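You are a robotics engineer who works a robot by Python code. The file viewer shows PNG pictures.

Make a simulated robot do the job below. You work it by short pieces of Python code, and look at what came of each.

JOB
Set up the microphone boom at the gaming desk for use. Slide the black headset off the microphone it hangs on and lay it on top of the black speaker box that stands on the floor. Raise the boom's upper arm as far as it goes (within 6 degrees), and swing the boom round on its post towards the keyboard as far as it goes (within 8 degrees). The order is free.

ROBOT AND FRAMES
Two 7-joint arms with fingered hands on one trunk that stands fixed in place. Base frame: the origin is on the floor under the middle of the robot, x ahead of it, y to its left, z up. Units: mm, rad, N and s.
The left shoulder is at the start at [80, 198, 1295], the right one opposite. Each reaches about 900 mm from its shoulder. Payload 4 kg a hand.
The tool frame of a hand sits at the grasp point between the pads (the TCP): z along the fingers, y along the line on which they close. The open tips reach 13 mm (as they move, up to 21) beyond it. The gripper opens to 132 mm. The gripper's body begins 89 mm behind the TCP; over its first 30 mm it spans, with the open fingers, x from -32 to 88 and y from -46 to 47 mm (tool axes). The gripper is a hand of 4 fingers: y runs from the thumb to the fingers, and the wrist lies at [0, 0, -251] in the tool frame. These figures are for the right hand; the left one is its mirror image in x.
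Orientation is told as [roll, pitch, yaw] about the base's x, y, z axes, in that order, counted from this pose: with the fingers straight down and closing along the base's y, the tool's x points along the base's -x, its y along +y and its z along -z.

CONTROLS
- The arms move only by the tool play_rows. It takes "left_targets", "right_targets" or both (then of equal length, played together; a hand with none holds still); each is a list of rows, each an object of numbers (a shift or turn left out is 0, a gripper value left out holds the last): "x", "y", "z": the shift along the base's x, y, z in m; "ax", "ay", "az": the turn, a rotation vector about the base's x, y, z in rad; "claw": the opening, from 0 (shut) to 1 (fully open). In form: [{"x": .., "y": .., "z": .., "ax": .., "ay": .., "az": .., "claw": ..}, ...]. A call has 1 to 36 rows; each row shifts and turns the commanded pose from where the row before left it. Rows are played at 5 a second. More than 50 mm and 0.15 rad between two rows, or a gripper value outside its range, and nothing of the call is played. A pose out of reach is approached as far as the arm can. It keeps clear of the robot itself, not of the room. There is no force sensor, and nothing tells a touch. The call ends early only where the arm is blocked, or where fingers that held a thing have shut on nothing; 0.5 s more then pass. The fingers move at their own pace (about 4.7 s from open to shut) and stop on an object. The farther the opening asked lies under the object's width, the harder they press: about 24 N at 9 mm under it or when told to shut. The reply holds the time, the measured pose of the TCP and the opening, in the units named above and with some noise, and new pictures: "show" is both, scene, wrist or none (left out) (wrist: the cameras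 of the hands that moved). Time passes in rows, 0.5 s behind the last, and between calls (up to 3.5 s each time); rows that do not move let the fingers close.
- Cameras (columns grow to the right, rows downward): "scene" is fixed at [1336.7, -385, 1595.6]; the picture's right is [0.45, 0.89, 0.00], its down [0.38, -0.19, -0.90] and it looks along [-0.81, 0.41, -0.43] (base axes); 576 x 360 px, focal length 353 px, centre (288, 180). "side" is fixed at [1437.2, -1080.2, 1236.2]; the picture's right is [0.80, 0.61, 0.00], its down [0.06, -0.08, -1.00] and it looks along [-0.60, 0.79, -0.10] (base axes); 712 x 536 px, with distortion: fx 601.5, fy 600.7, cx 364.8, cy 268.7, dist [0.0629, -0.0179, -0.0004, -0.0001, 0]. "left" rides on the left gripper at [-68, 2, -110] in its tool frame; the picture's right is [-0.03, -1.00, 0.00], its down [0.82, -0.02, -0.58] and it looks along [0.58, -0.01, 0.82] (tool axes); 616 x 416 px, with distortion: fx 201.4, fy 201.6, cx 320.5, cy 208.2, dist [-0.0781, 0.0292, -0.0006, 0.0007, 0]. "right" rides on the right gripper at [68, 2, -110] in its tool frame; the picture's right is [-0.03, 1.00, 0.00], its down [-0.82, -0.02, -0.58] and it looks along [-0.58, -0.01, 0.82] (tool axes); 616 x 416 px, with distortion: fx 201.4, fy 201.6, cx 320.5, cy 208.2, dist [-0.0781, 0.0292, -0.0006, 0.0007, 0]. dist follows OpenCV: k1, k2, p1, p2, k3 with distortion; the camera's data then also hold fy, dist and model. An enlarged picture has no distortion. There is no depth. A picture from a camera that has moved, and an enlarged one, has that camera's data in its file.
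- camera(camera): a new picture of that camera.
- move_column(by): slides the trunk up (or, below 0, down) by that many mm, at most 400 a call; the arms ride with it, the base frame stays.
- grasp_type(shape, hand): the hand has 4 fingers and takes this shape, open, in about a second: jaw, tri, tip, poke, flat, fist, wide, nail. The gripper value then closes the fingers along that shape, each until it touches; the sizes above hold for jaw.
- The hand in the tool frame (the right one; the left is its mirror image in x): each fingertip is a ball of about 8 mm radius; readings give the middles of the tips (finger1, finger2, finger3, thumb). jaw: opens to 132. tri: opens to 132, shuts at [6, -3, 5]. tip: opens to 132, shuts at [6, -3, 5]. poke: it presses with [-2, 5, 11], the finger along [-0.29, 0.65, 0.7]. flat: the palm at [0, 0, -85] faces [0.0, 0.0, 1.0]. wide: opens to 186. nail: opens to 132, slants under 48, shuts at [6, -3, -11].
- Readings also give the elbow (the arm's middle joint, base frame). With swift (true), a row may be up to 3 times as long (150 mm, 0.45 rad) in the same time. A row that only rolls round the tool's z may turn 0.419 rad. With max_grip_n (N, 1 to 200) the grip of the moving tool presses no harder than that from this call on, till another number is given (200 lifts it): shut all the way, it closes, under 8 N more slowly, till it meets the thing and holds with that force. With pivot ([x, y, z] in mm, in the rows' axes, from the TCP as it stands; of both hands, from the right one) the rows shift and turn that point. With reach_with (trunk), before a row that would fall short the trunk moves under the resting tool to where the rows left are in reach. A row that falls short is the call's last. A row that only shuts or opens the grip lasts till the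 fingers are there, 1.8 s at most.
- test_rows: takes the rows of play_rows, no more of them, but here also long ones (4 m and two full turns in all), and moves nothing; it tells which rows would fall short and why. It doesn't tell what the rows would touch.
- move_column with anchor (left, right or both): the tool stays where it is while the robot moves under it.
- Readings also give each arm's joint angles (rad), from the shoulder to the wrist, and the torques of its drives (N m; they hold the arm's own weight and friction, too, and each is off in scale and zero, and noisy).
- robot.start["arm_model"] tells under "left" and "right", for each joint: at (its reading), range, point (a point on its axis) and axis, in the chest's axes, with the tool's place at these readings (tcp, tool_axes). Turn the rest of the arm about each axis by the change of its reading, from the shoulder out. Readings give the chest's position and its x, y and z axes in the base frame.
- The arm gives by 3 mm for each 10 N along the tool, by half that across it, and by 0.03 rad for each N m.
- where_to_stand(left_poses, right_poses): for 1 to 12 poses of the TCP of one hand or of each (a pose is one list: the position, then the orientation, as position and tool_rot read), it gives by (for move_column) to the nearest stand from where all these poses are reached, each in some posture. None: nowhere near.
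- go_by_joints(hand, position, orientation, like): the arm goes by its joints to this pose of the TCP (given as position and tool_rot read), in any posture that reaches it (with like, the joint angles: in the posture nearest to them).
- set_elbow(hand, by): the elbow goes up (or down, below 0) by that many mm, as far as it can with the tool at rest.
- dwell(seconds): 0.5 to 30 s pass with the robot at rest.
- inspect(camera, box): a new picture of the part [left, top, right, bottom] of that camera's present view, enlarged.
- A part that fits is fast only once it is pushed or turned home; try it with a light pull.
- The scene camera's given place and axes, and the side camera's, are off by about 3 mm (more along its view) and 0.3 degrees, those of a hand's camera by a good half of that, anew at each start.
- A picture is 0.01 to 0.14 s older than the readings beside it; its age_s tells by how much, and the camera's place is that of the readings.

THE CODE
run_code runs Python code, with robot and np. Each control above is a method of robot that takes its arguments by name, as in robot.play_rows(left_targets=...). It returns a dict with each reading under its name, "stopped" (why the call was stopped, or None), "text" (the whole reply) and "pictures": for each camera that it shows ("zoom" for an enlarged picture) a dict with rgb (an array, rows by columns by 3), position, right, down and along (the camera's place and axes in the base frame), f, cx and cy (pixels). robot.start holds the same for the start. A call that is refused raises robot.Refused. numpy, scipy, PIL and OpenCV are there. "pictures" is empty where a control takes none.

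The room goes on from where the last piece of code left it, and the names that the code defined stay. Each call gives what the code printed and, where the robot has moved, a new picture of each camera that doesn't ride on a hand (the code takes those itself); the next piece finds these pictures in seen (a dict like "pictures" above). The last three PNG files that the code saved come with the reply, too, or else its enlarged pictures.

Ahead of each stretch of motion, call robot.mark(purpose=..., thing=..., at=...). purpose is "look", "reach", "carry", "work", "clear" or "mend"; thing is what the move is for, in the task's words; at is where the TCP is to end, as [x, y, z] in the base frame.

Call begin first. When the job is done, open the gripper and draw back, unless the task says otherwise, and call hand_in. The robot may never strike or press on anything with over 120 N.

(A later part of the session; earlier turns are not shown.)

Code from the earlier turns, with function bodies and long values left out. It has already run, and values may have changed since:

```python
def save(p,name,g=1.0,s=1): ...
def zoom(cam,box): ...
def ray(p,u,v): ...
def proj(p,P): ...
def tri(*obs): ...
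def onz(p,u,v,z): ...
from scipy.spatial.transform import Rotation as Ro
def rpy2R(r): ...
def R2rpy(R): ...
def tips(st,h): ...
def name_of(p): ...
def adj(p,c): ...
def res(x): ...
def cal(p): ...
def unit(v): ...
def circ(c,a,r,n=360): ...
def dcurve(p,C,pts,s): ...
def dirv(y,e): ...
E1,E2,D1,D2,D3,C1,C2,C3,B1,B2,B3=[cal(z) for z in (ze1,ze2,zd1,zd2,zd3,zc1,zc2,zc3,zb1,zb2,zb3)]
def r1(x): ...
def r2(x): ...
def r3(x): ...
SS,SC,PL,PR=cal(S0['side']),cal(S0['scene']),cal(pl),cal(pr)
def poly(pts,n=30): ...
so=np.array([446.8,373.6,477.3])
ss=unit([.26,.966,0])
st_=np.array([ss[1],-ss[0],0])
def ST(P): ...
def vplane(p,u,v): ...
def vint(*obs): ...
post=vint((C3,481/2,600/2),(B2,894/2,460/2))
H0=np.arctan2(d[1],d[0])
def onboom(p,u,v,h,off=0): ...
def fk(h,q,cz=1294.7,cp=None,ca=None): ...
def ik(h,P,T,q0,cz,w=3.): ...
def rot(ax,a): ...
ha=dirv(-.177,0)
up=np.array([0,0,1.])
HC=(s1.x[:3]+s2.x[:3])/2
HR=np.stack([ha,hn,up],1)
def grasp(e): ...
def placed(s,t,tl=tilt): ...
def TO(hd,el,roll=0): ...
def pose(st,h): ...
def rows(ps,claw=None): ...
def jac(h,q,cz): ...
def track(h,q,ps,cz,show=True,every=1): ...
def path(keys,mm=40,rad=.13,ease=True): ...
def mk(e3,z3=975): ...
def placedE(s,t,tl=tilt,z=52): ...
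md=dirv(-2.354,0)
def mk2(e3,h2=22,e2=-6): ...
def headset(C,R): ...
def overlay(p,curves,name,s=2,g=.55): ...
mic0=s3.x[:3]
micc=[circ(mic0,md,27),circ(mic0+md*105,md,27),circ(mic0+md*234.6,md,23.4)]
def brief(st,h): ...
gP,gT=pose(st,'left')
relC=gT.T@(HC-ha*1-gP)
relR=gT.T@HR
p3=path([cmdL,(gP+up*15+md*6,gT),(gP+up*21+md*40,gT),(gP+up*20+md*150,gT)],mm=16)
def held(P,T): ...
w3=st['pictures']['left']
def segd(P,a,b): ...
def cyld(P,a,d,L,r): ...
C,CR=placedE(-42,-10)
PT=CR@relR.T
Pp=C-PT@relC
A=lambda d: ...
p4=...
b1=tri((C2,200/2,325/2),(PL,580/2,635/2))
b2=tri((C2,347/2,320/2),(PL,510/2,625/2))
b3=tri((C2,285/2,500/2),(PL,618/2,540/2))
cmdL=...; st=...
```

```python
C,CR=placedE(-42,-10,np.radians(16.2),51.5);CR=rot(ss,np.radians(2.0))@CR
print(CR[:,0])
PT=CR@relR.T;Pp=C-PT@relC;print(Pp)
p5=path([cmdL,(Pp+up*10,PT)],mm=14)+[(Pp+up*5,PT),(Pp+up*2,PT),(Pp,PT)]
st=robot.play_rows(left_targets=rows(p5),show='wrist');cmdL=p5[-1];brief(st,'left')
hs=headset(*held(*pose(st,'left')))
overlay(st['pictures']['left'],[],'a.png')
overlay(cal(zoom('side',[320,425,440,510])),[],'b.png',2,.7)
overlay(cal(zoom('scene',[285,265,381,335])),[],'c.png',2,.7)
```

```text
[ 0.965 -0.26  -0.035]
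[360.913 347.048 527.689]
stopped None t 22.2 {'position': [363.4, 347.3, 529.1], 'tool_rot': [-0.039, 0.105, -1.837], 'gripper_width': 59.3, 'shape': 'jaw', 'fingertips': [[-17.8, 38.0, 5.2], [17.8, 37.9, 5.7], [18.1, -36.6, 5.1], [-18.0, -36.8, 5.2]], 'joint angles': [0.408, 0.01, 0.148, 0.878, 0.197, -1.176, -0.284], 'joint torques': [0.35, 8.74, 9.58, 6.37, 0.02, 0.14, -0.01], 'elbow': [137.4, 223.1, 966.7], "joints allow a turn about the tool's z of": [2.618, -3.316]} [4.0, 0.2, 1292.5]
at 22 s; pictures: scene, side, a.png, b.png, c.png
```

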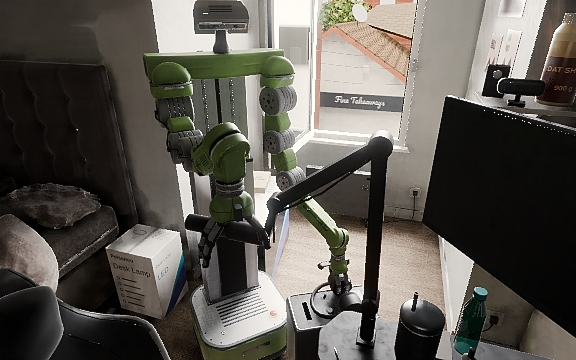

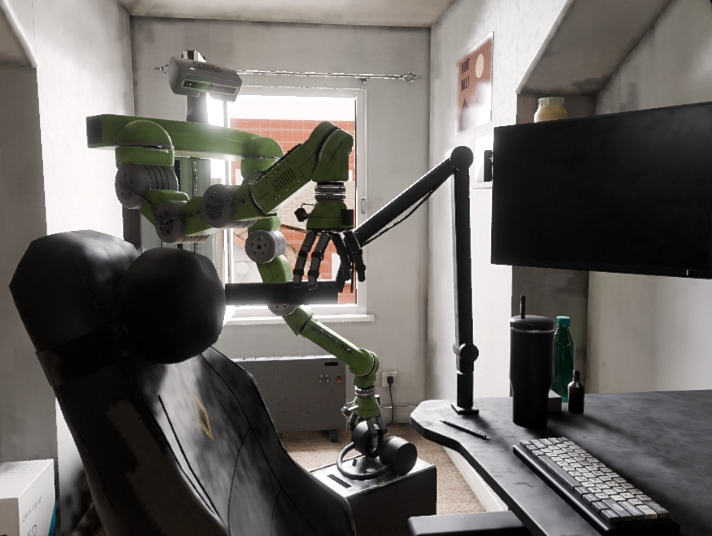

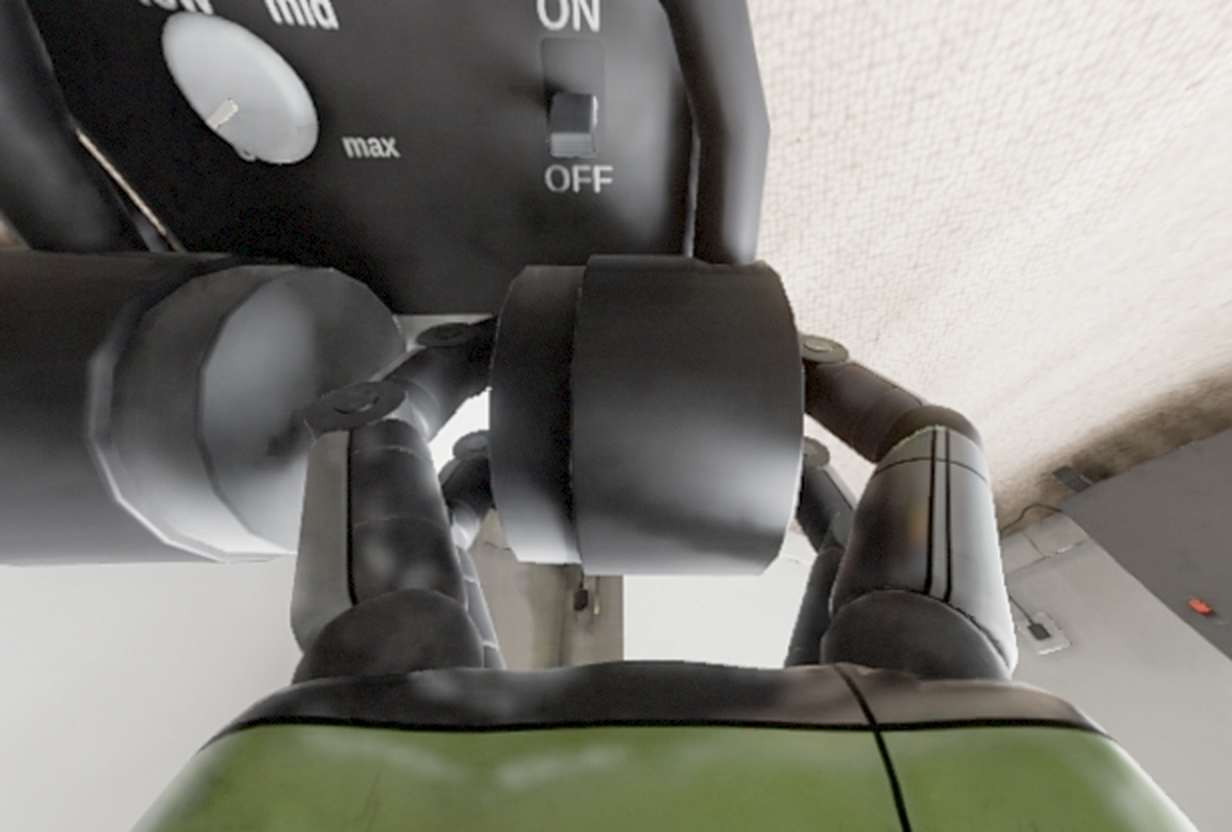

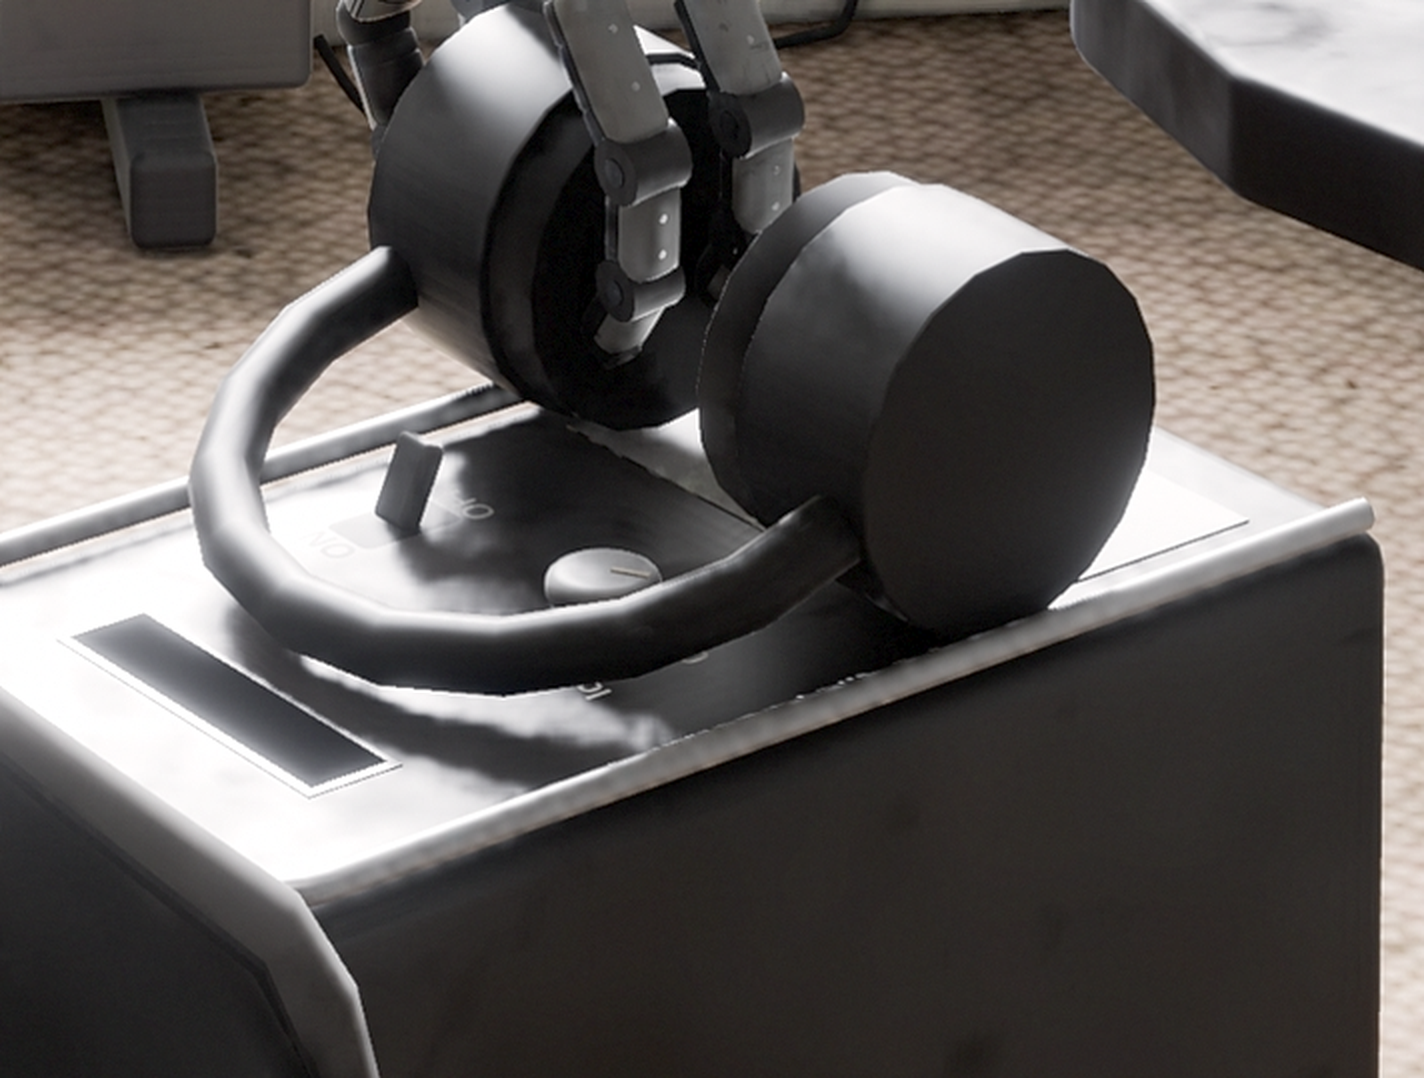

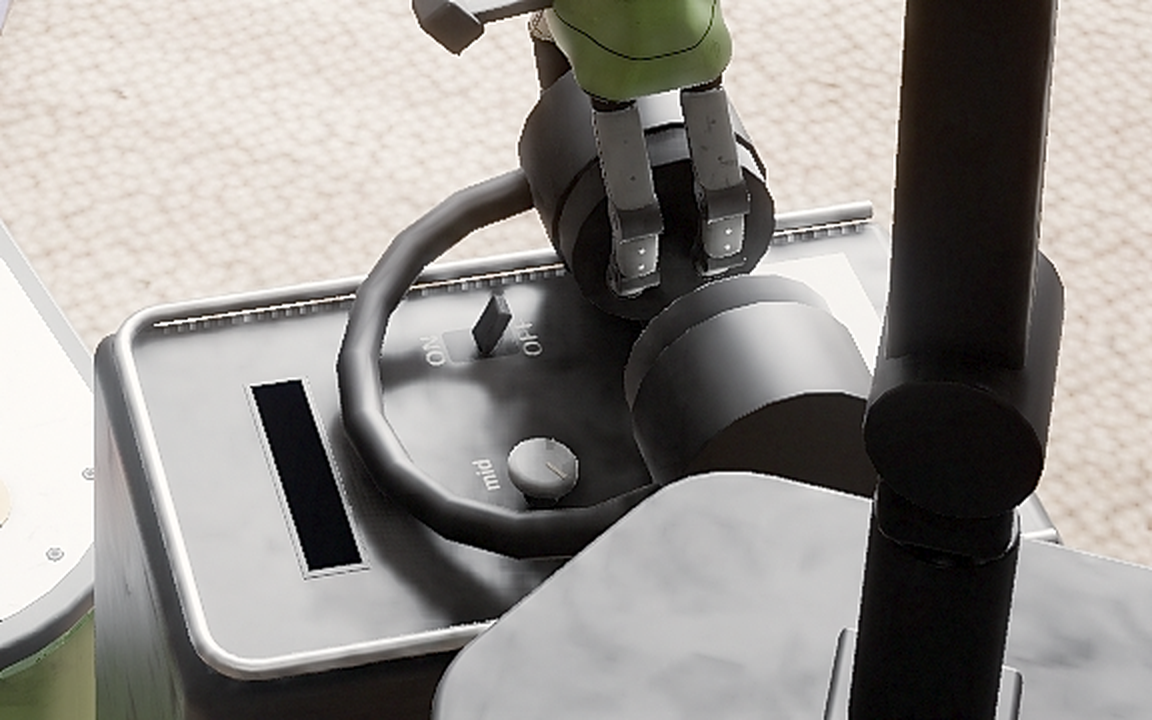

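```python
end=Pp-PT[:,2]*150
robot.mark(purpose='clear',thing='black headset',at=[float(v) for v in end.round()])
p6=path([(Pp-up*2,PT),(end,PT)],mm=28)
st=robot.play_rows(left_targets=[dict(z=-.002),dict(claw=.7)]+rows(p6),show='wrist');cmdL=p6[-1];brief(st,'left')
overlay(st['pictures']['left'],[],'a.png')
overlay(cal(zoom('side',[320,425,440,510])),[],'b.png',2,.7)
overlay(cal(zoom('scene',[285,265,381,335])),[],'c.png',2,.7)
```

```text
stopped None t 26.5 {'position': [363.9, 331.2, 675.7], 'tool_rot': [-0.041, 0.106, -1.837], 'gripper_width': 88.4, 'shape': 'jaw', 'fingertips': [[-18.2, 54.0, 4.8], [17.8, 53.9, 5.1], [17.6, -53.4, 4.7], [-17.2, -54.7, 5.0]], 'joint angles': [0.354, -0.38, 0.539, 1.363, 0.454, -1.798, -0.051], 'joint torques': [0.59, 6.82, 10.66, 7.19, 0.11, 0.01, -0.03], 'elbow': [80.5, 196.6, 977.7], "joints allow a turn about the tool's z of": [2.967, -2.967]} [3.3, -0.2, 1292.5]
at 27 s; pictures: scene, side, a.png, b.png, c.png
```

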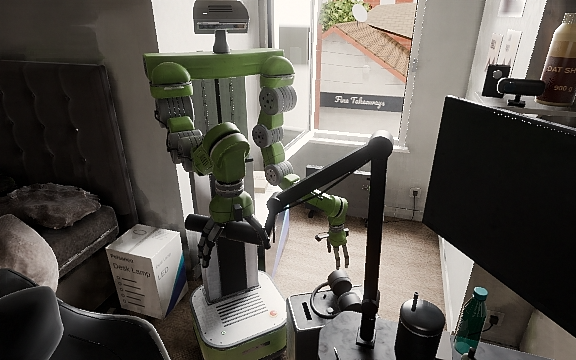

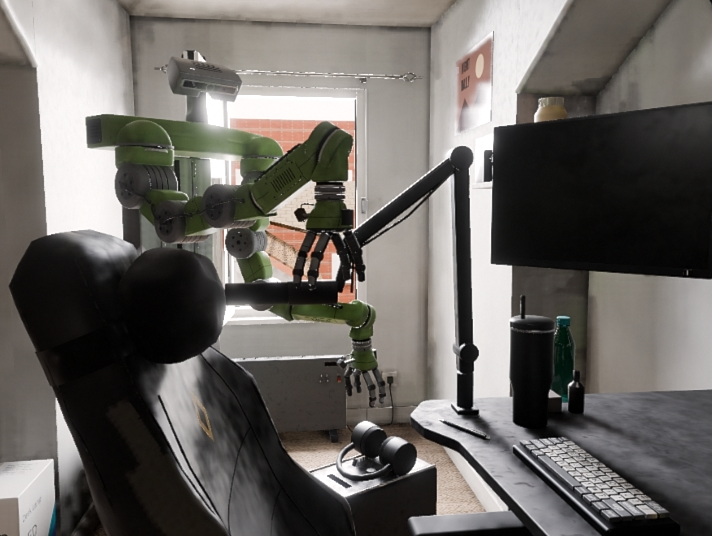

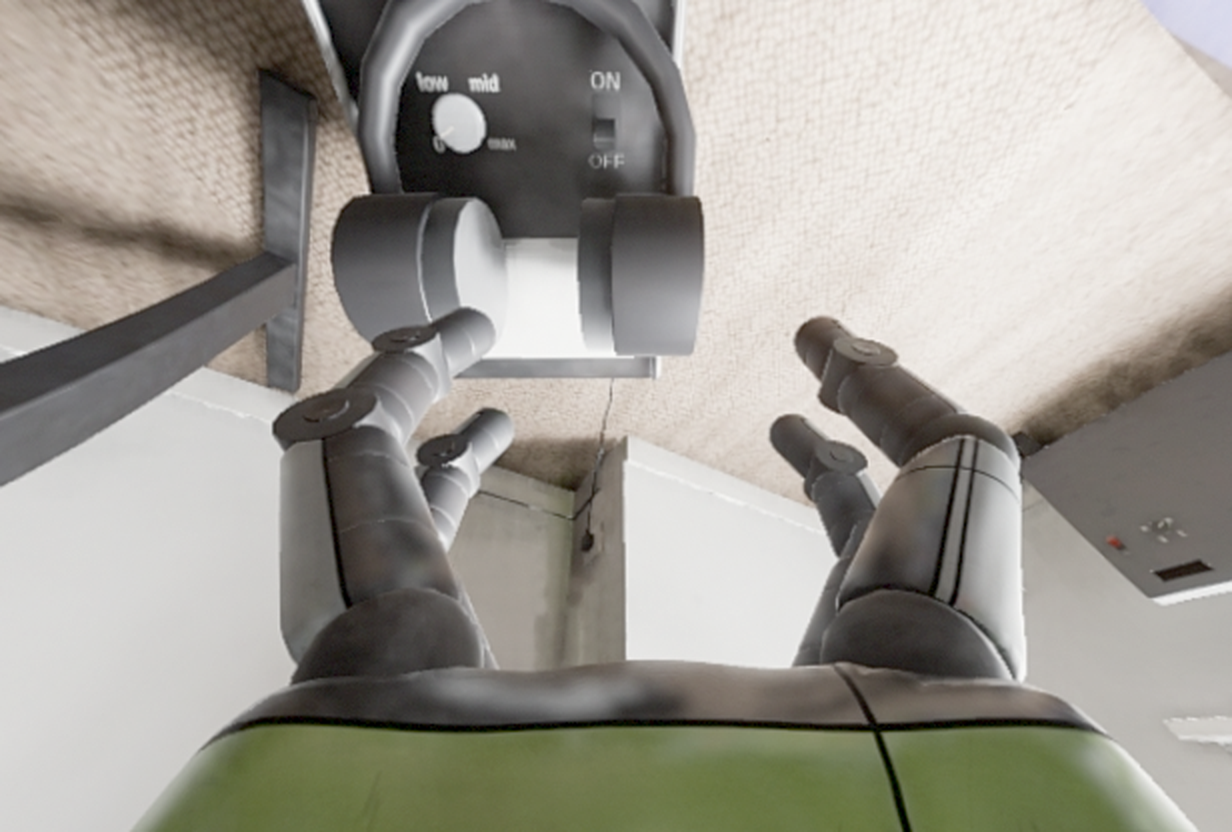

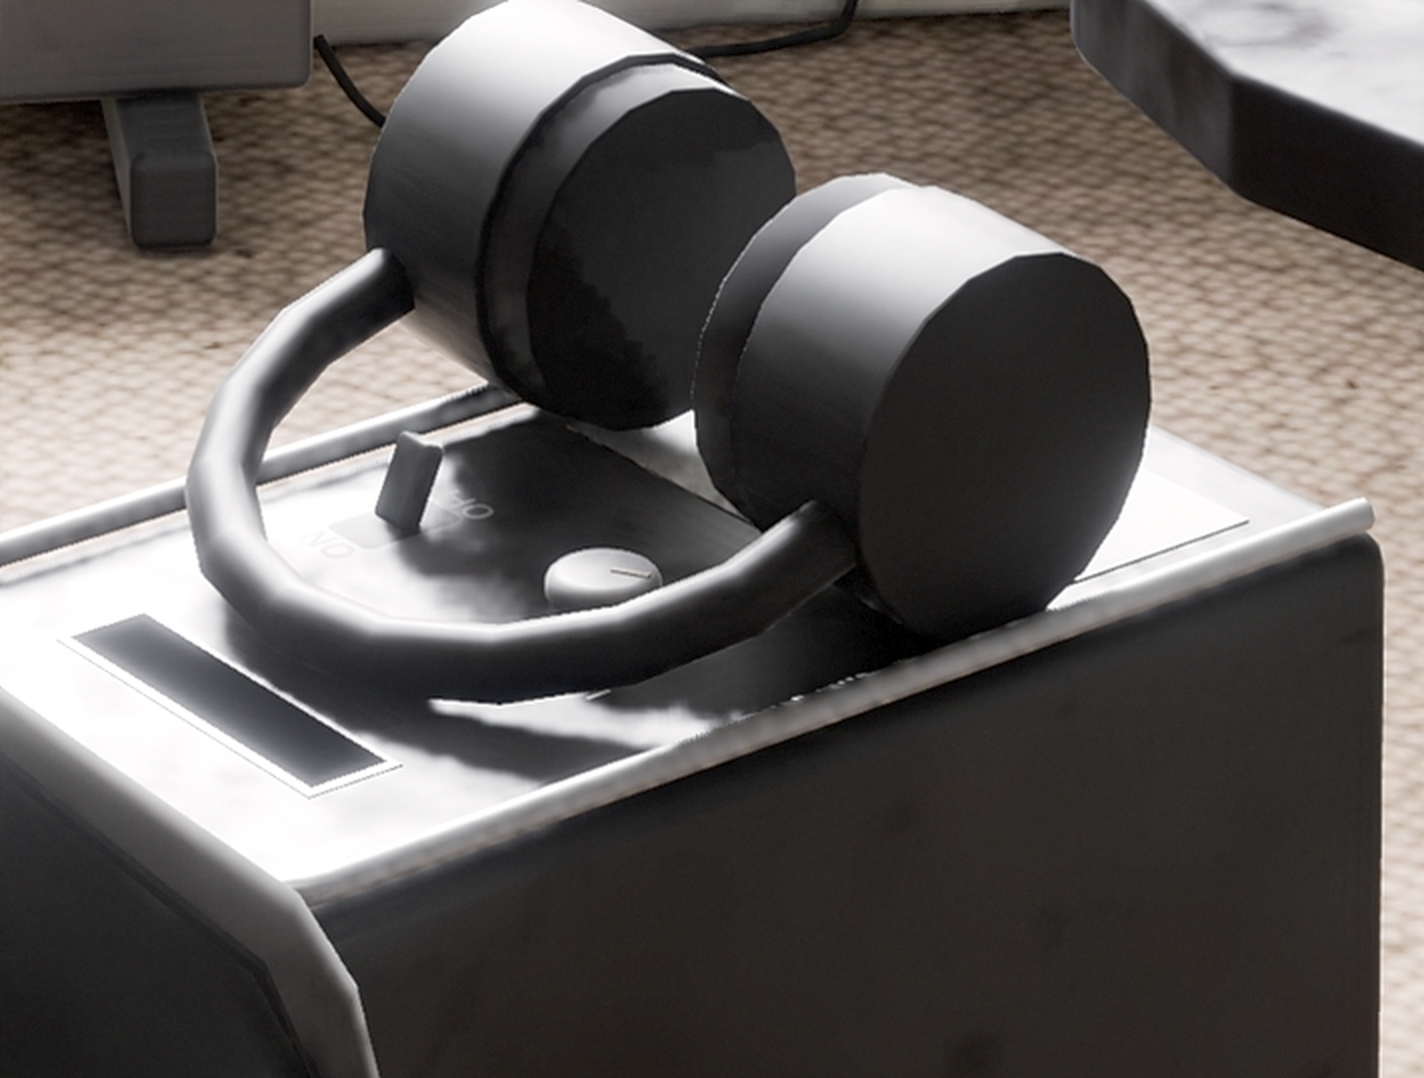

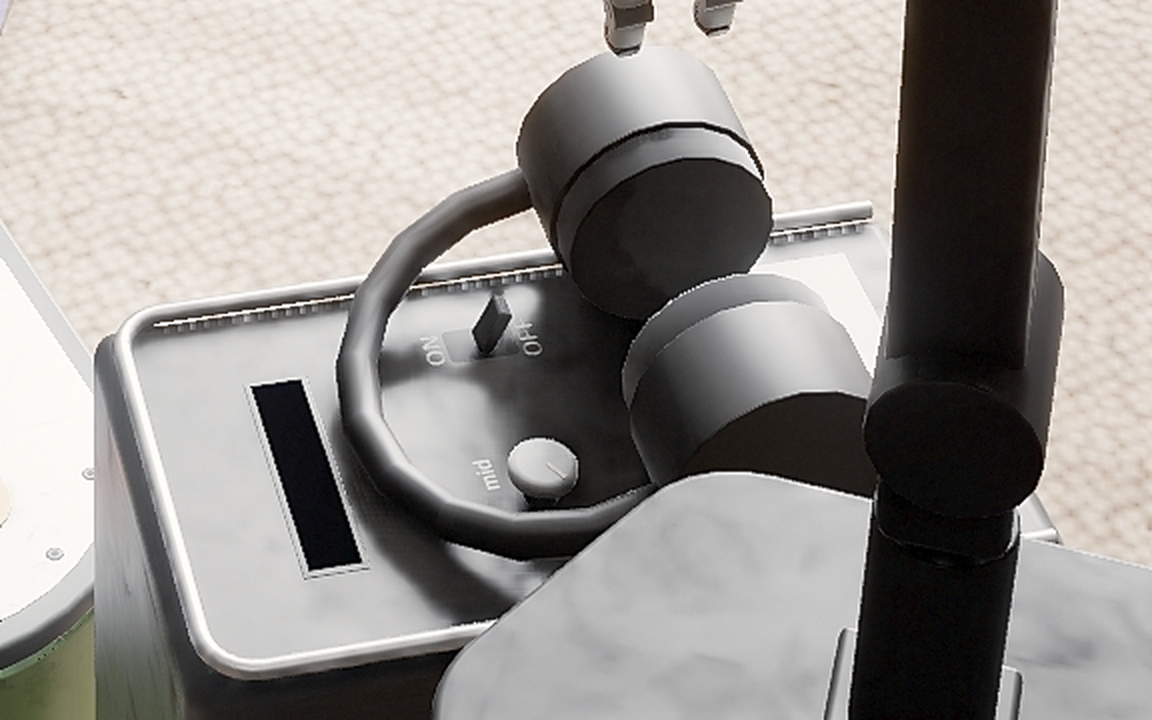

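```python
O3=np.r_[post,0];PH0=np.radians(-37.0);RH,ZH=21.4,1346.2
def bframe(h,ph):
    er=dirv(h,0);et=np.array([-er[1],er[0],0]);b=dirv(h,ph);n=np.cross(b,et);return O3+er*RH+up*ZH,b,et,n
def bgrasp(h,ph,L=210,sk=12,dep=-4):
    o,b,et,n=bframe(h,ph);s=np.radians(sk);z=np.cos(s)*et+np.sin(s)*b;x=np.cos(s)*b-np.sin(s)*et
    return o+b*L+z*dep,np.stack([x,np.cross(z,x),z],1)
def boomparts(h,ph):
    o0,b0,t0,n0=bframe(H0,PH0);o,b,t,n=bframe(h,ph);Mx=np.stack([b,t,n],1)@np.stack([b0,t0,n0],1).T;f=lambda P:o+Mx@(np.array(P)-o0)
    return [(o,o+b*293,22),(o+b*293-t*10,o+b*293+t*10,28),(o+b*293,f(mic0),20),(f(mic0),f(mic0+md*235),27),(O3+up*790,o,25),(f([640,-80,1059]),f([643,-77,1150]),5)]
def handpts(P,T,w=74):
    L=[([sx*18,sy*w,5],9) for sx in(1,-1) for sy in(1,-1)]+[([sx*18,sy*max(w-8,55),-45],13) for sx in(1,-1) for sy in(1,-1)]+[([0,0,-110],52),([72,0,-112],24),([0,0,-170],45),([0,0,-251],70)]
    return np.array([P+T@p for p,_ in L]),np.array([r for _,r in L])
def clear(P,T,h,ph,w=74,q=None,cz=1293):
    pts,r=handpts(P,T,w)
    if q is not None:
        a=fk('right',q,cz)[2];ap=np.concatenate([np.linspace(a[i],a[i+1],5) for i in(2,3,4)]);pts=np.r_[pts,ap];r=np.r_[r,np.full(len(ap),60)]
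    return min((segd(pts,a,b)-r-rr).min() for a,b,rr in boomparts(h,ph))
BG,BT=bgrasp(H0,PH0);print(BG,BT,bframe(H0,PH0)[3])
sR=pose(st,'right')
def slerp(A,B,k): return Ro.from_rotvec(Ro.from_matrix(B@A.T).as_rotvec()*k).as_matrix()@A
keys=[sR,([600,-205,1165],rot([0,1,0],-.15)@slerp(sR[1],BT,.12)),([505,-120,1205],rot([0,1,0],-.2)@slerp(sR[1],BT,.42)),([545,30,1235],slerp(sR[1],BT,.8)),(BG-BT[:,2]*60,BT)]
p7=path(keys,mm=32,rad=.11);print(len(p7))
Q=track('right',st['right_joint angles'],p7,1293,every=2)
print([round(clear(P,T,H0,PH0,max(45,74-2.5*i),q)) for i,((P,T),q) in enumerate(zip(p7,Q))])
print(robot.test_rows(right_targets=rows(p7+[(BG,BT)]+[bgrasp(H0,np.radians(a)) for a in(-25,-10,5,20,35)]))['text'])
for top in(-10,20):
    q=track('right',Q[-1],[bgrasp(H0,np.radians(a)) for a in np.linspace(-37,top,8)],1293,every=7)[-1]
    track('right',q,[bgrasp(H0+np.radians(a),np.radians(top)) for a in range(0,91,10)],1293)
```

```text
[ 673.486  -11.862 1220.319] [[-0.698  0.424  0.578]
 [-0.408  0.427 -0.807]
 [-0.589 -0.799 -0.125]] [-0.424 -0.427  0.799]
19
0 [-0.    1.06  0.5   0.5   1.85  2.86  0.28] err 0 P [ 681. -198. 1104.] W [ 681. -198. 1356.] E [ 395. -198. 1245.] fore [ 0. 28.] tool [-135.  -90.]
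2 [-0.01  0.77  1.01  0.38  1.8   2.86  0.26] err 0 P [ 652. -203. 1129.] W [ 629. -193. 1379.] E [ 354. -196. 1242.] fore [ 1. 33.] tool [-24. -84.]
4 [-0.06  0.39  1.52  0.4   1.67  2.86  0.25] err 0 P [ 601. -205. 1165.] W [ 539. -170. 1406.] E [ 289. -185. 1228.] fore [ 3. 42.] tool [-30. -74.]
6 [-0.22  0.04  1.66  0.77  1.42  2.86  0.25] err 16 P [ 548. -182. 1185.] W [ 458. -112. 1397.] E [ 244. -161. 1182.] fore [13. 51.] tool [-36. -62.]
8 [-0.49 -0.14  1.66  1.    1.08  2.86  0.28] err 17 P [ 509. -137. 1200.] W [ 392.  -32. 1382.] E [ 210. -129. 1155.] fore [28. 55.] tool [-41. -51.]
10 [-0.71  0.01  1.66  0.74  0.83  2.86  0.36] err 2 P [ 508.  -79. 1215.] W [ 381.   60. 1381.] E [ 206.  -90. 1178.] fore [41. 48.] tool [-47. -41.]
12 [-0.83  0.28  1.47  0.53  0.7   2.83  0.45] err 0 P [ 520.  -19. 1227.] W [ 389.  143. 1368.] E [ 218.  -46. 1197.] fore [48. 41.] tool [-51. -34.]
14 [-0.9   0.56  1.14  0.43  0.67  2.69  0.63] err 0 P [ 544.   30. 1235.] W [ 410.  216. 1337.] E [ 236.   -2. 1208.] fore [51. 32.] tool [-54. -24.]
16 [-0.85  0.73  0.82  0.42  0.79  2.39  0.94] err 0 P [ 600.   36. 1232.] W [ 459.  236. 1288.] E [ 265.   14. 1202.] fore [49. 23.] tool [-55. -13.]
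18 [-0.81  0.87  0.62  0.36  0.84  2.24  1.14] err 0 P [ 639.   37. 1228.] W [ 494.  239. 1259.] E [ 285.   19. 1208.] fore [47. 16.] tool [-54.  -7.]
[30, 29, 30, 35, 39, 43, 49, 53, 57, 55, 54, 60, 71, 85, 93, 75, 56, 44, 39]
right hand would fall short: row 5, 6, 7, 8, 9, 10 (row 5: joint 3, 6 at its end (1 is at the shoulder); short by 8.0 mm and 0.017 rad; another posture of the arm reaches the last pose; with reach_with the robot looks for a place from which the rows are in reach)
right fingertips at the last pose, as now bent (base frame): [[629.0, -56.0, 1416.0], [654.0, -41.0, 1396.0], [714.0, 19.0, 1517.0], [688.0, 4.0, 1537.0]]
0 [-0.71  0.8   0.65  0.43  0.95  2.1   1.19] err 0 P [ 673.  -12. 1220.] W [ 528.  191. 1252.] E [ 300.   -7. 1193.] fore [41. 18.] tool [-54.  -7.]
7 [-0.71  0.72  0.92  0.39  0.83  2.1   0.56] err 0 P [ 646.  -40. 1310.] W [ 508.  170. 1319.] E [ 289.  -18. 1214.] fore [41. 27.] tool [-57.  -2.]
0 [-0.71  0.72  0.92  0.39  0.83  2.1   0.56] err 0 P [ 646.  -40. 1310.] W [ 508.  170. 1319.] E [ 289.  -18. 1214.] fore [41. 27.] tool [-57.  -2.]
1 [-0.64  0.52  1.07  0.54  1.1   1.8   0.61] err 0 P [ 676.  -65. 1310.] W [ 503.  117. 1319.] E [ 281.  -48. 1187.] fore [37. 32.] tool [-47.  -2.]
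2 [-0.55  0.4   1.15  0.65  1.39  1.53  0.63] err 0 P [ 710.  -86. 1310.] W [ 508.   64. 1319.] E [ 279.  -76. 1170.] fore [31. 36.] tool [-37.  -2.]
3 [-0.44  0.34  1.18  0.7   1.69  1.28  0.61] err 0 P [ 747. -100. 1310.] W [ 523.   13. 1319.] E [ 284. -101. 1163.] fore [25. 37.] tool [-27.  -2.]
4 [-0.34  0.35  1.18  0.68  2.01  1.04  0.54] err 0 P [ 786. -107. 1310.] W [ 545.  -35. 1319.] E [ 294. -123. 1165.] fore [19. 37.] tool [-17.  -2.]
5 [-0.24  0.43  1.14  0.59  2.37  0.83  0.4 ] err 0 P [ 826. -108. 1310.] W [ 576.  -79. 1319.] E [ 311. -142. 1177.] fore [13. 34.] tool [-7. -2.]
6 [-0.15  0.58  1.05  0.46  2.8   0.65  0.15] err 0 P [ 865. -101. 1310.] W [ 614. -116. 1319.] E [ 335. -159. 1199.] fore [ 9. 30.] tool [ 3. -2.]
7 [-0.16  1.18 -0.21  1.29  2.86  0.86 -0.02] err 37 P [ 902.  -88. 1310.] W [ 646. -107. 1326.] E [ 390. -148. 1162.] fore [ 9. 39.] tool [13. -2.]
8 [-0.2   1.29 -0.21  1.06  2.86  0.74  0.04] err 86 P [ 937.  -69. 1310.] W [ 672.  -81. 1330.] E [ 400. -135. 1197.] fore [11. 32.] tool [23. -2.]
9 [-0.23  1.45 -0.23  0.72  2.86  0.5   0.16] err 131 P [ 968.  -44. 1310.] W [ 697.  -53. 1326.] E [ 408. -121. 1249.] fore [13. 21.] tool [33. -2.]
0 [-0.71  0.8   0.65  0.43  0.95  2.1   1.19] err 0 P [ 673.  -12. 1220.] W [ 528.  191. 1252.] E [ 300.   -7. 1193.] fore [41. 18.] tool [-54.  -7.]
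7 [-0.71  0.96  0.91  0.21  0.78  2.01  0.04] err 0 P [ 653.  -33. 1418.] W [ 513.  175. 1400.] E [ 298.  -10. 1282.] fore [41. 29.] tool [-56.   4.]
0 [-0.71  0.96  0.91  0.21  0.78  2.01  0.04] err 0 P [ 653.  -33. 1418.] W [ 513.  175. 1400.] E [ 298.  -10. 1282.] fore [41. 29.] tool [-56.   4.]
1 [-0.64  0.75  1.12  0.32  1.06  1.72  0.09] err 0 P [ 681.  -58. 1418.] W [ 507.  123. 1400.] E [ 292.  -39. 1253.] fore [37. 35.] tool [-46.   4.]
2 [-0.56  0.61  1.24  0.4   1.34  1.46  0.11] err 0 P [ 714.  -77. 1418.] W [ 511.   70. 1400.] E [ 290.  -67. 1236.] fore [32. 39.] tool [-36.   4.]
3 [-0.46  0.55  1.3   0.43  1.65  1.21  0.1 ] err 0 P [ 750.  -91. 1418.] W [ 524.   20. 1400.] E [ 295.  -93. 1229.] fore [26. 40.] tool [-26.   4.]
4 [-0.35  0.55  1.31  0.41  1.98  0.99  0.04] err 0 P [ 787.  -98. 1418.] W [ 546.  -28. 1400.] E [ 304. -116. 1232.] fore [20. 40.] tool [-16.   4.]
5 [-0.25  0.63  1.26  0.33  2.34  0.77 -0.07] err 0 P [ 825.  -98. 1418.] W [ 576.  -72. 1400.] E [ 319. -137. 1244.] fore [14. 37.] tool [-6.  4.]
6 [-0.16  0.78  1.15  0.2   2.79  0.58 -0.32] err 0 P [ 862.  -92. 1418.] W [ 612. -109. 1400.] E [ 339. -155. 1268.] fore [ 9. 32.] tool [4. 4.]
7 [-0.17  1.34 -0.21  1.24  2.86  0.86 -0.52] err 36 P [ 898.  -80. 1418.] W [ 642. -102. 1406.] E [ 406. -142. 1214.] fore [10. 45.] tool [14.  4.]
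8 [-0.21  1.44 -0.21  1.02  2.86  0.73 -0.45] err 85 P [ 932.  -61. 1418.] W [ 665.  -76. 1409.] E [ 409. -129. 1247.] fore [12. 38.] tool [24.  4.]
9 [-0.24  1.62 -0.25  0.65  2.86  0.46 -0.29] err 131 P [ 961.  -37. 1418.] W [ 692.  -49. 1404.] E [ 410. -117. 1303.] fore [14. 26.] tool [34.  4.]
at 27 s; pictures: scene, side
```

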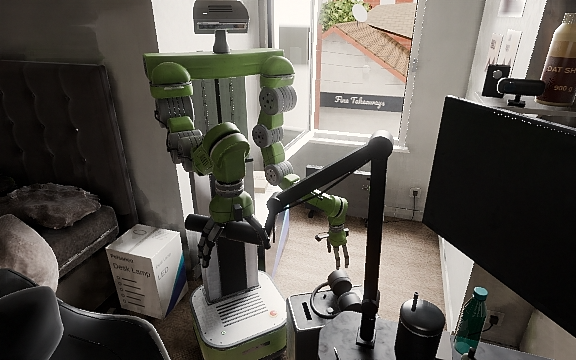

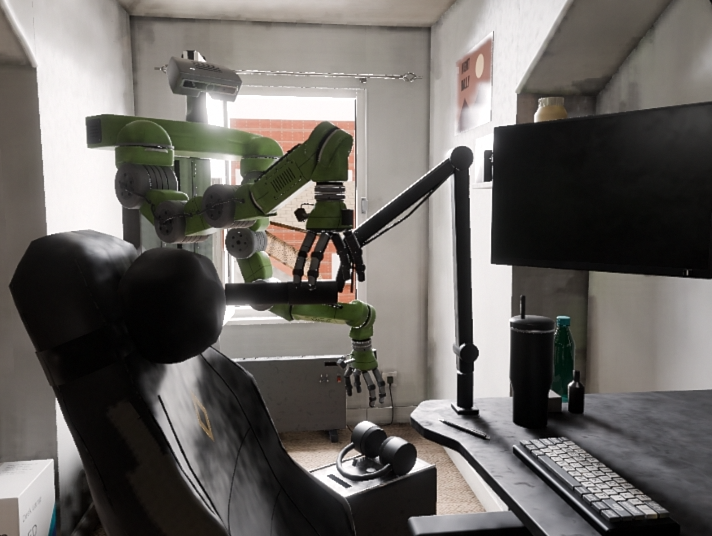

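```python
keys=[sR,([608,-210,1160],rot([0,1,0],-.27)@slerp(sR[1],BT,.12)),([515,-125,1195],rot([0,1,0],-.42)@slerp(sR[1],BT,.42)),([550,25,1230],rot([0,1,0],-.1)@slerp(sR[1],BT,.82)),(BG-BT[:,2]*60,BT)]
p7=path(keys,mm=30,rad=.10);print(len(p7))
Q=track('right',st['right_joint angles'],p7,1293,every=3)
cl=[round(clear(P,T,H0,PH0,max(45,74-2.5*i),q)) for i,((P,T),q) in enumerate(zip(p7,Q))];print(cl)
t=robot.test_rows(right_targets=rows(p7+[(BG,BT)]+[bgrasp(H0,np.radians(a)) for a in(-25,-10,5,20,35)]))['text'];print(t)
if t.startswith('every') and min(cl)>=25:
    robot.mark(purpose='reach',thing="boom's upper arm",at=[float(v) for v in BG.round()])
    st=robot.play_rows(right_targets=rows(p7,.5),show='wrist');cmdR=p7[-1];brief(st,'right')
    w7=st['pictures']['right']
    def barlines(h,ph,hw=13,hh=16):
        o,b,t,n=bframe(h,ph)
        return [np.linspace(o+a*hw*t+c*hh*n,o+b*293+a*hw*t+c*hh*n,40) for a in(1,-1) for c in(1,-1)]+[circ(o+k*22.5*t,t,27,50) for k in(1,-1)]+[circ(o+b*292.7+k*21.6*t,t,21,50) for k in(1,-1)]
    overlay(w7,barlines(H0,PH0),'a.png')
    overlay(cal(zoom('side',[320,130,500,300])),barlines(H0,PH0),'b.png',2)
```

```text
21
0 [-0.    1.06  0.5   0.5   1.85  2.86  0.28] err 0 P [ 681. -198. 1104.] W [ 681. -198. 1356.] E [ 395. -198. 1245.] fore [ 0. 28.] tool [-135.  -90.]
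3 [-0.01  0.58  1.15  0.54  1.77  2.86  0.25] err 0 P [ 641. -209. 1138.] W [ 589. -192. 1384.] E [ 333. -195. 1215.] fore [ 1. 40.] tool [-18. -77.]
6 [-0.11  0.11  1.47  0.93  1.64  2.79  0.3 ] err 0 P [ 585. -204. 1169.] W [ 473. -155. 1388.] E [ 264. -178. 1164.] fore [ 6. 54.] tool [-24. -61.]
9 [-0.41 -0.2   1.48  1.34  1.39  2.62  0.52] err 0 P [ 529. -160. 1185.] W [ 375.  -69. 1362.] E [ 206. -143. 1115.] fore [24. 60.] tool [-30. -45.]
12 [-0.74 -0.05  1.43  1.09  1.    2.55  0.66] err 0 P [ 518.  -81. 1207.] W [ 362.   60. 1344.] E [ 200.  -88. 1129.] fore [42. 51.] tool [-42. -33.]
15 [-0.89  0.34  1.22  0.67  0.76  2.57  0.74] err 0 P [ 536.    3. 1226.] W [ 388.  179. 1327.] E [ 221.  -25. 1168.] fore [51. 38.] tool [-50. -24.]
18 [-0.85  0.71  0.82  0.43  0.79  2.35  1.  ] err 0 P [ 602.   35. 1229.] W [ 458.  235. 1277.] E [ 263.   12. 1195.] fore [49. 22.] tool [-54. -11.]
20 [-0.81  0.87  0.62  0.36  0.84  2.24  1.14] err 0 P [ 639.   37. 1228.] W [ 494.  239. 1259.] E [ 285.   19. 1209.] fore [47. 16.] tool [-54.  -7.]
[30, 31, 33, 39, 43, 45, 46, 47, 50, 51, 50, 44, 41, 46, 58, 73, 82, 70, 54, 44, 39]
every row is in reach
right fingertips at the last pose, as now bent (base frame): [[629.0, -56.0, 1416.0], [654.0, -41.0, 1396.0], [714.0, 19.0, 1518.0], [689.0, 4.0, 1538.0]]
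stopped None t 31.7 {'position': [637.3, 35.7, 1225.4], 'tool_rot': [-1.419, -0.628, 0.535], 'gripper_width': 65.7, 'shape': 'jaw', 'fingertips': [[18.6, 40.0, 5.3], [-17.6, 40.2, 5.3], [-18.2, -39.9, 5.0], [18.0, -41.1, 5.4]], 'joint angles': [-0.817, 0.831, 0.67, 0.368, 0.833, 2.239, 1.126], 'joint torques': [0.17, 20.07, 11.17, 6.16, -0.89, -0.29, -0.04], 'elbow': [281.0, 14.1, 1203.6], "joints allow a turn about the tool's z of": [1.92, -4.189]} [2.7, 1.9, 1292.8]
at 32 s; pictures: scene, side, a.png, b.png
```

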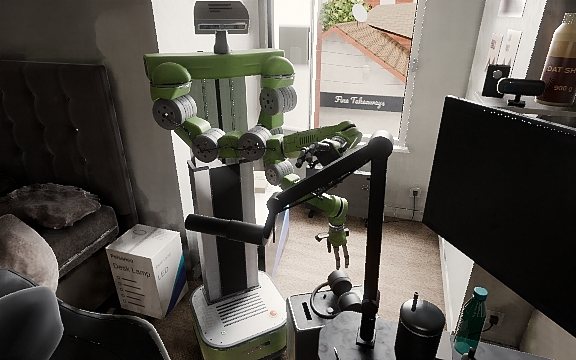

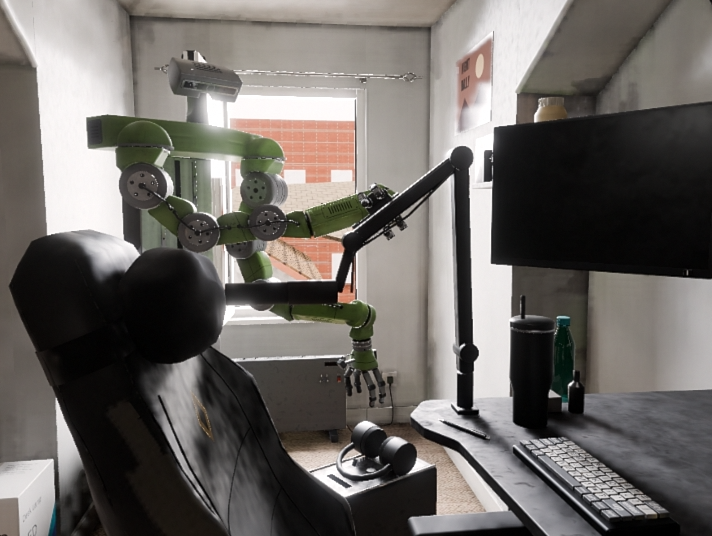

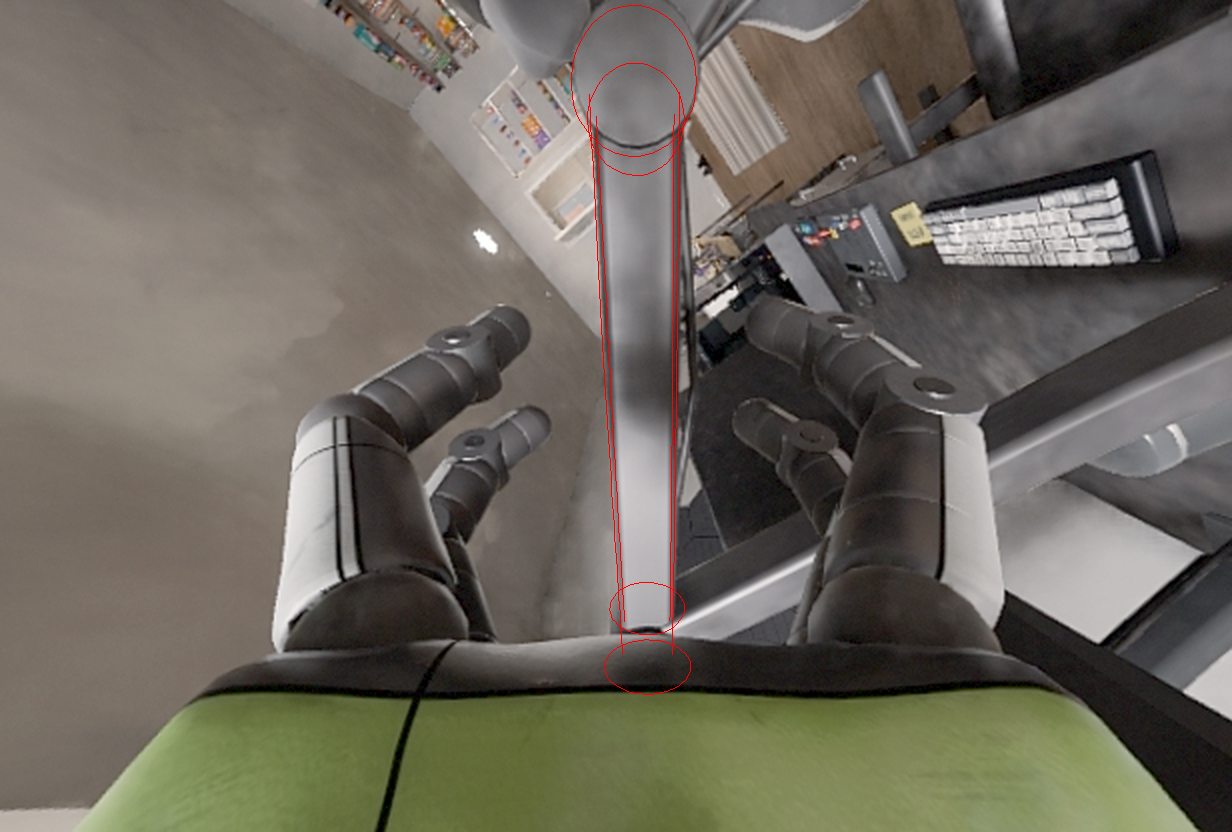

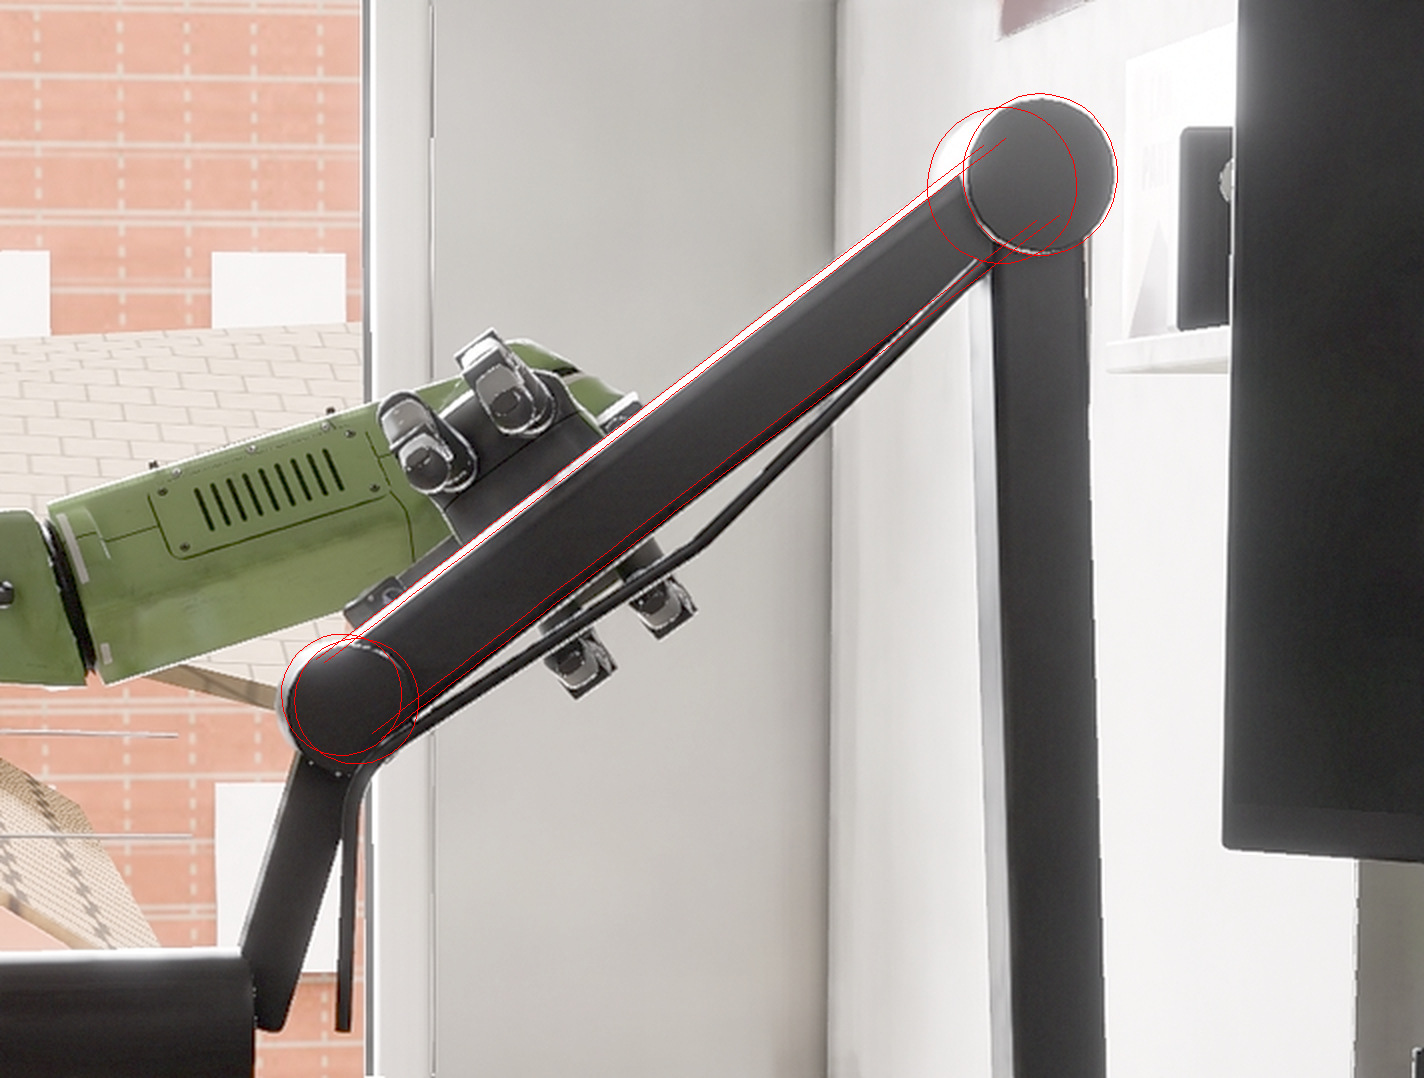

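```python
PH0=np.radians(-37.2)
def avgpose(h,n=6):
    L=[robot.camera(camera=h) for _ in range(n)]
    return L
rd=robot.camera(camera='right');print([k for k in rd.keys()])
BG,BT=bgrasp(H0,PH0)
off=np.array(st['right_position'])-cmdR[0];print(off)
cmdR=(cmdR[0]+off*.7,cmdR[1])
p8=path([cmdR,(BG,BT)],mm=16)
st=robot.play_rows(right_targets=rows(p8)+[dict(claw=0.)],show='wrist');cmdR=p8[-1];brief(st,'right');print(BG)
overlay(st['pictures']['right'],barlines(H0,PH0),'a.png')
overlay(cal(zoom('scene',[255,130,395,230])),barlines(H0,PH0),'b.png',2)
```

```text
['stopped', 'text', 'taken', 'pictures']
[-1.516 -0.829 -2.427]
stopped None t 35.3 {'position': [673.7, -11.2, 1221.0], 'tool_rot': [-1.419, -0.628, 0.535], 'gripper_width': 27.9, 'shape': 'jaw', 'fingertips': [[17.8, 23.3, 4.4], [-17.8, 23.1, 5.6], [-17.7, -20.7, 4.5], [17.9, -20.3, 4.6]], 'joint angles': [-0.717, 0.784, 0.681, 0.431, 0.946, 2.094, 1.182], 'joint torques': [-0.25, 19.69, 12.06, 5.71, -0.67, -0.33, 0.0], 'elbow': [297.4, -9.9, 1189.6], "joints allow a turn about the tool's z of": [1.92, -4.363]} [3.2, 1.4, 1292.8]
[ 673.796  -11.549 1219.737]
at 35 s; pictures: scene, side, a.png, b.png
```

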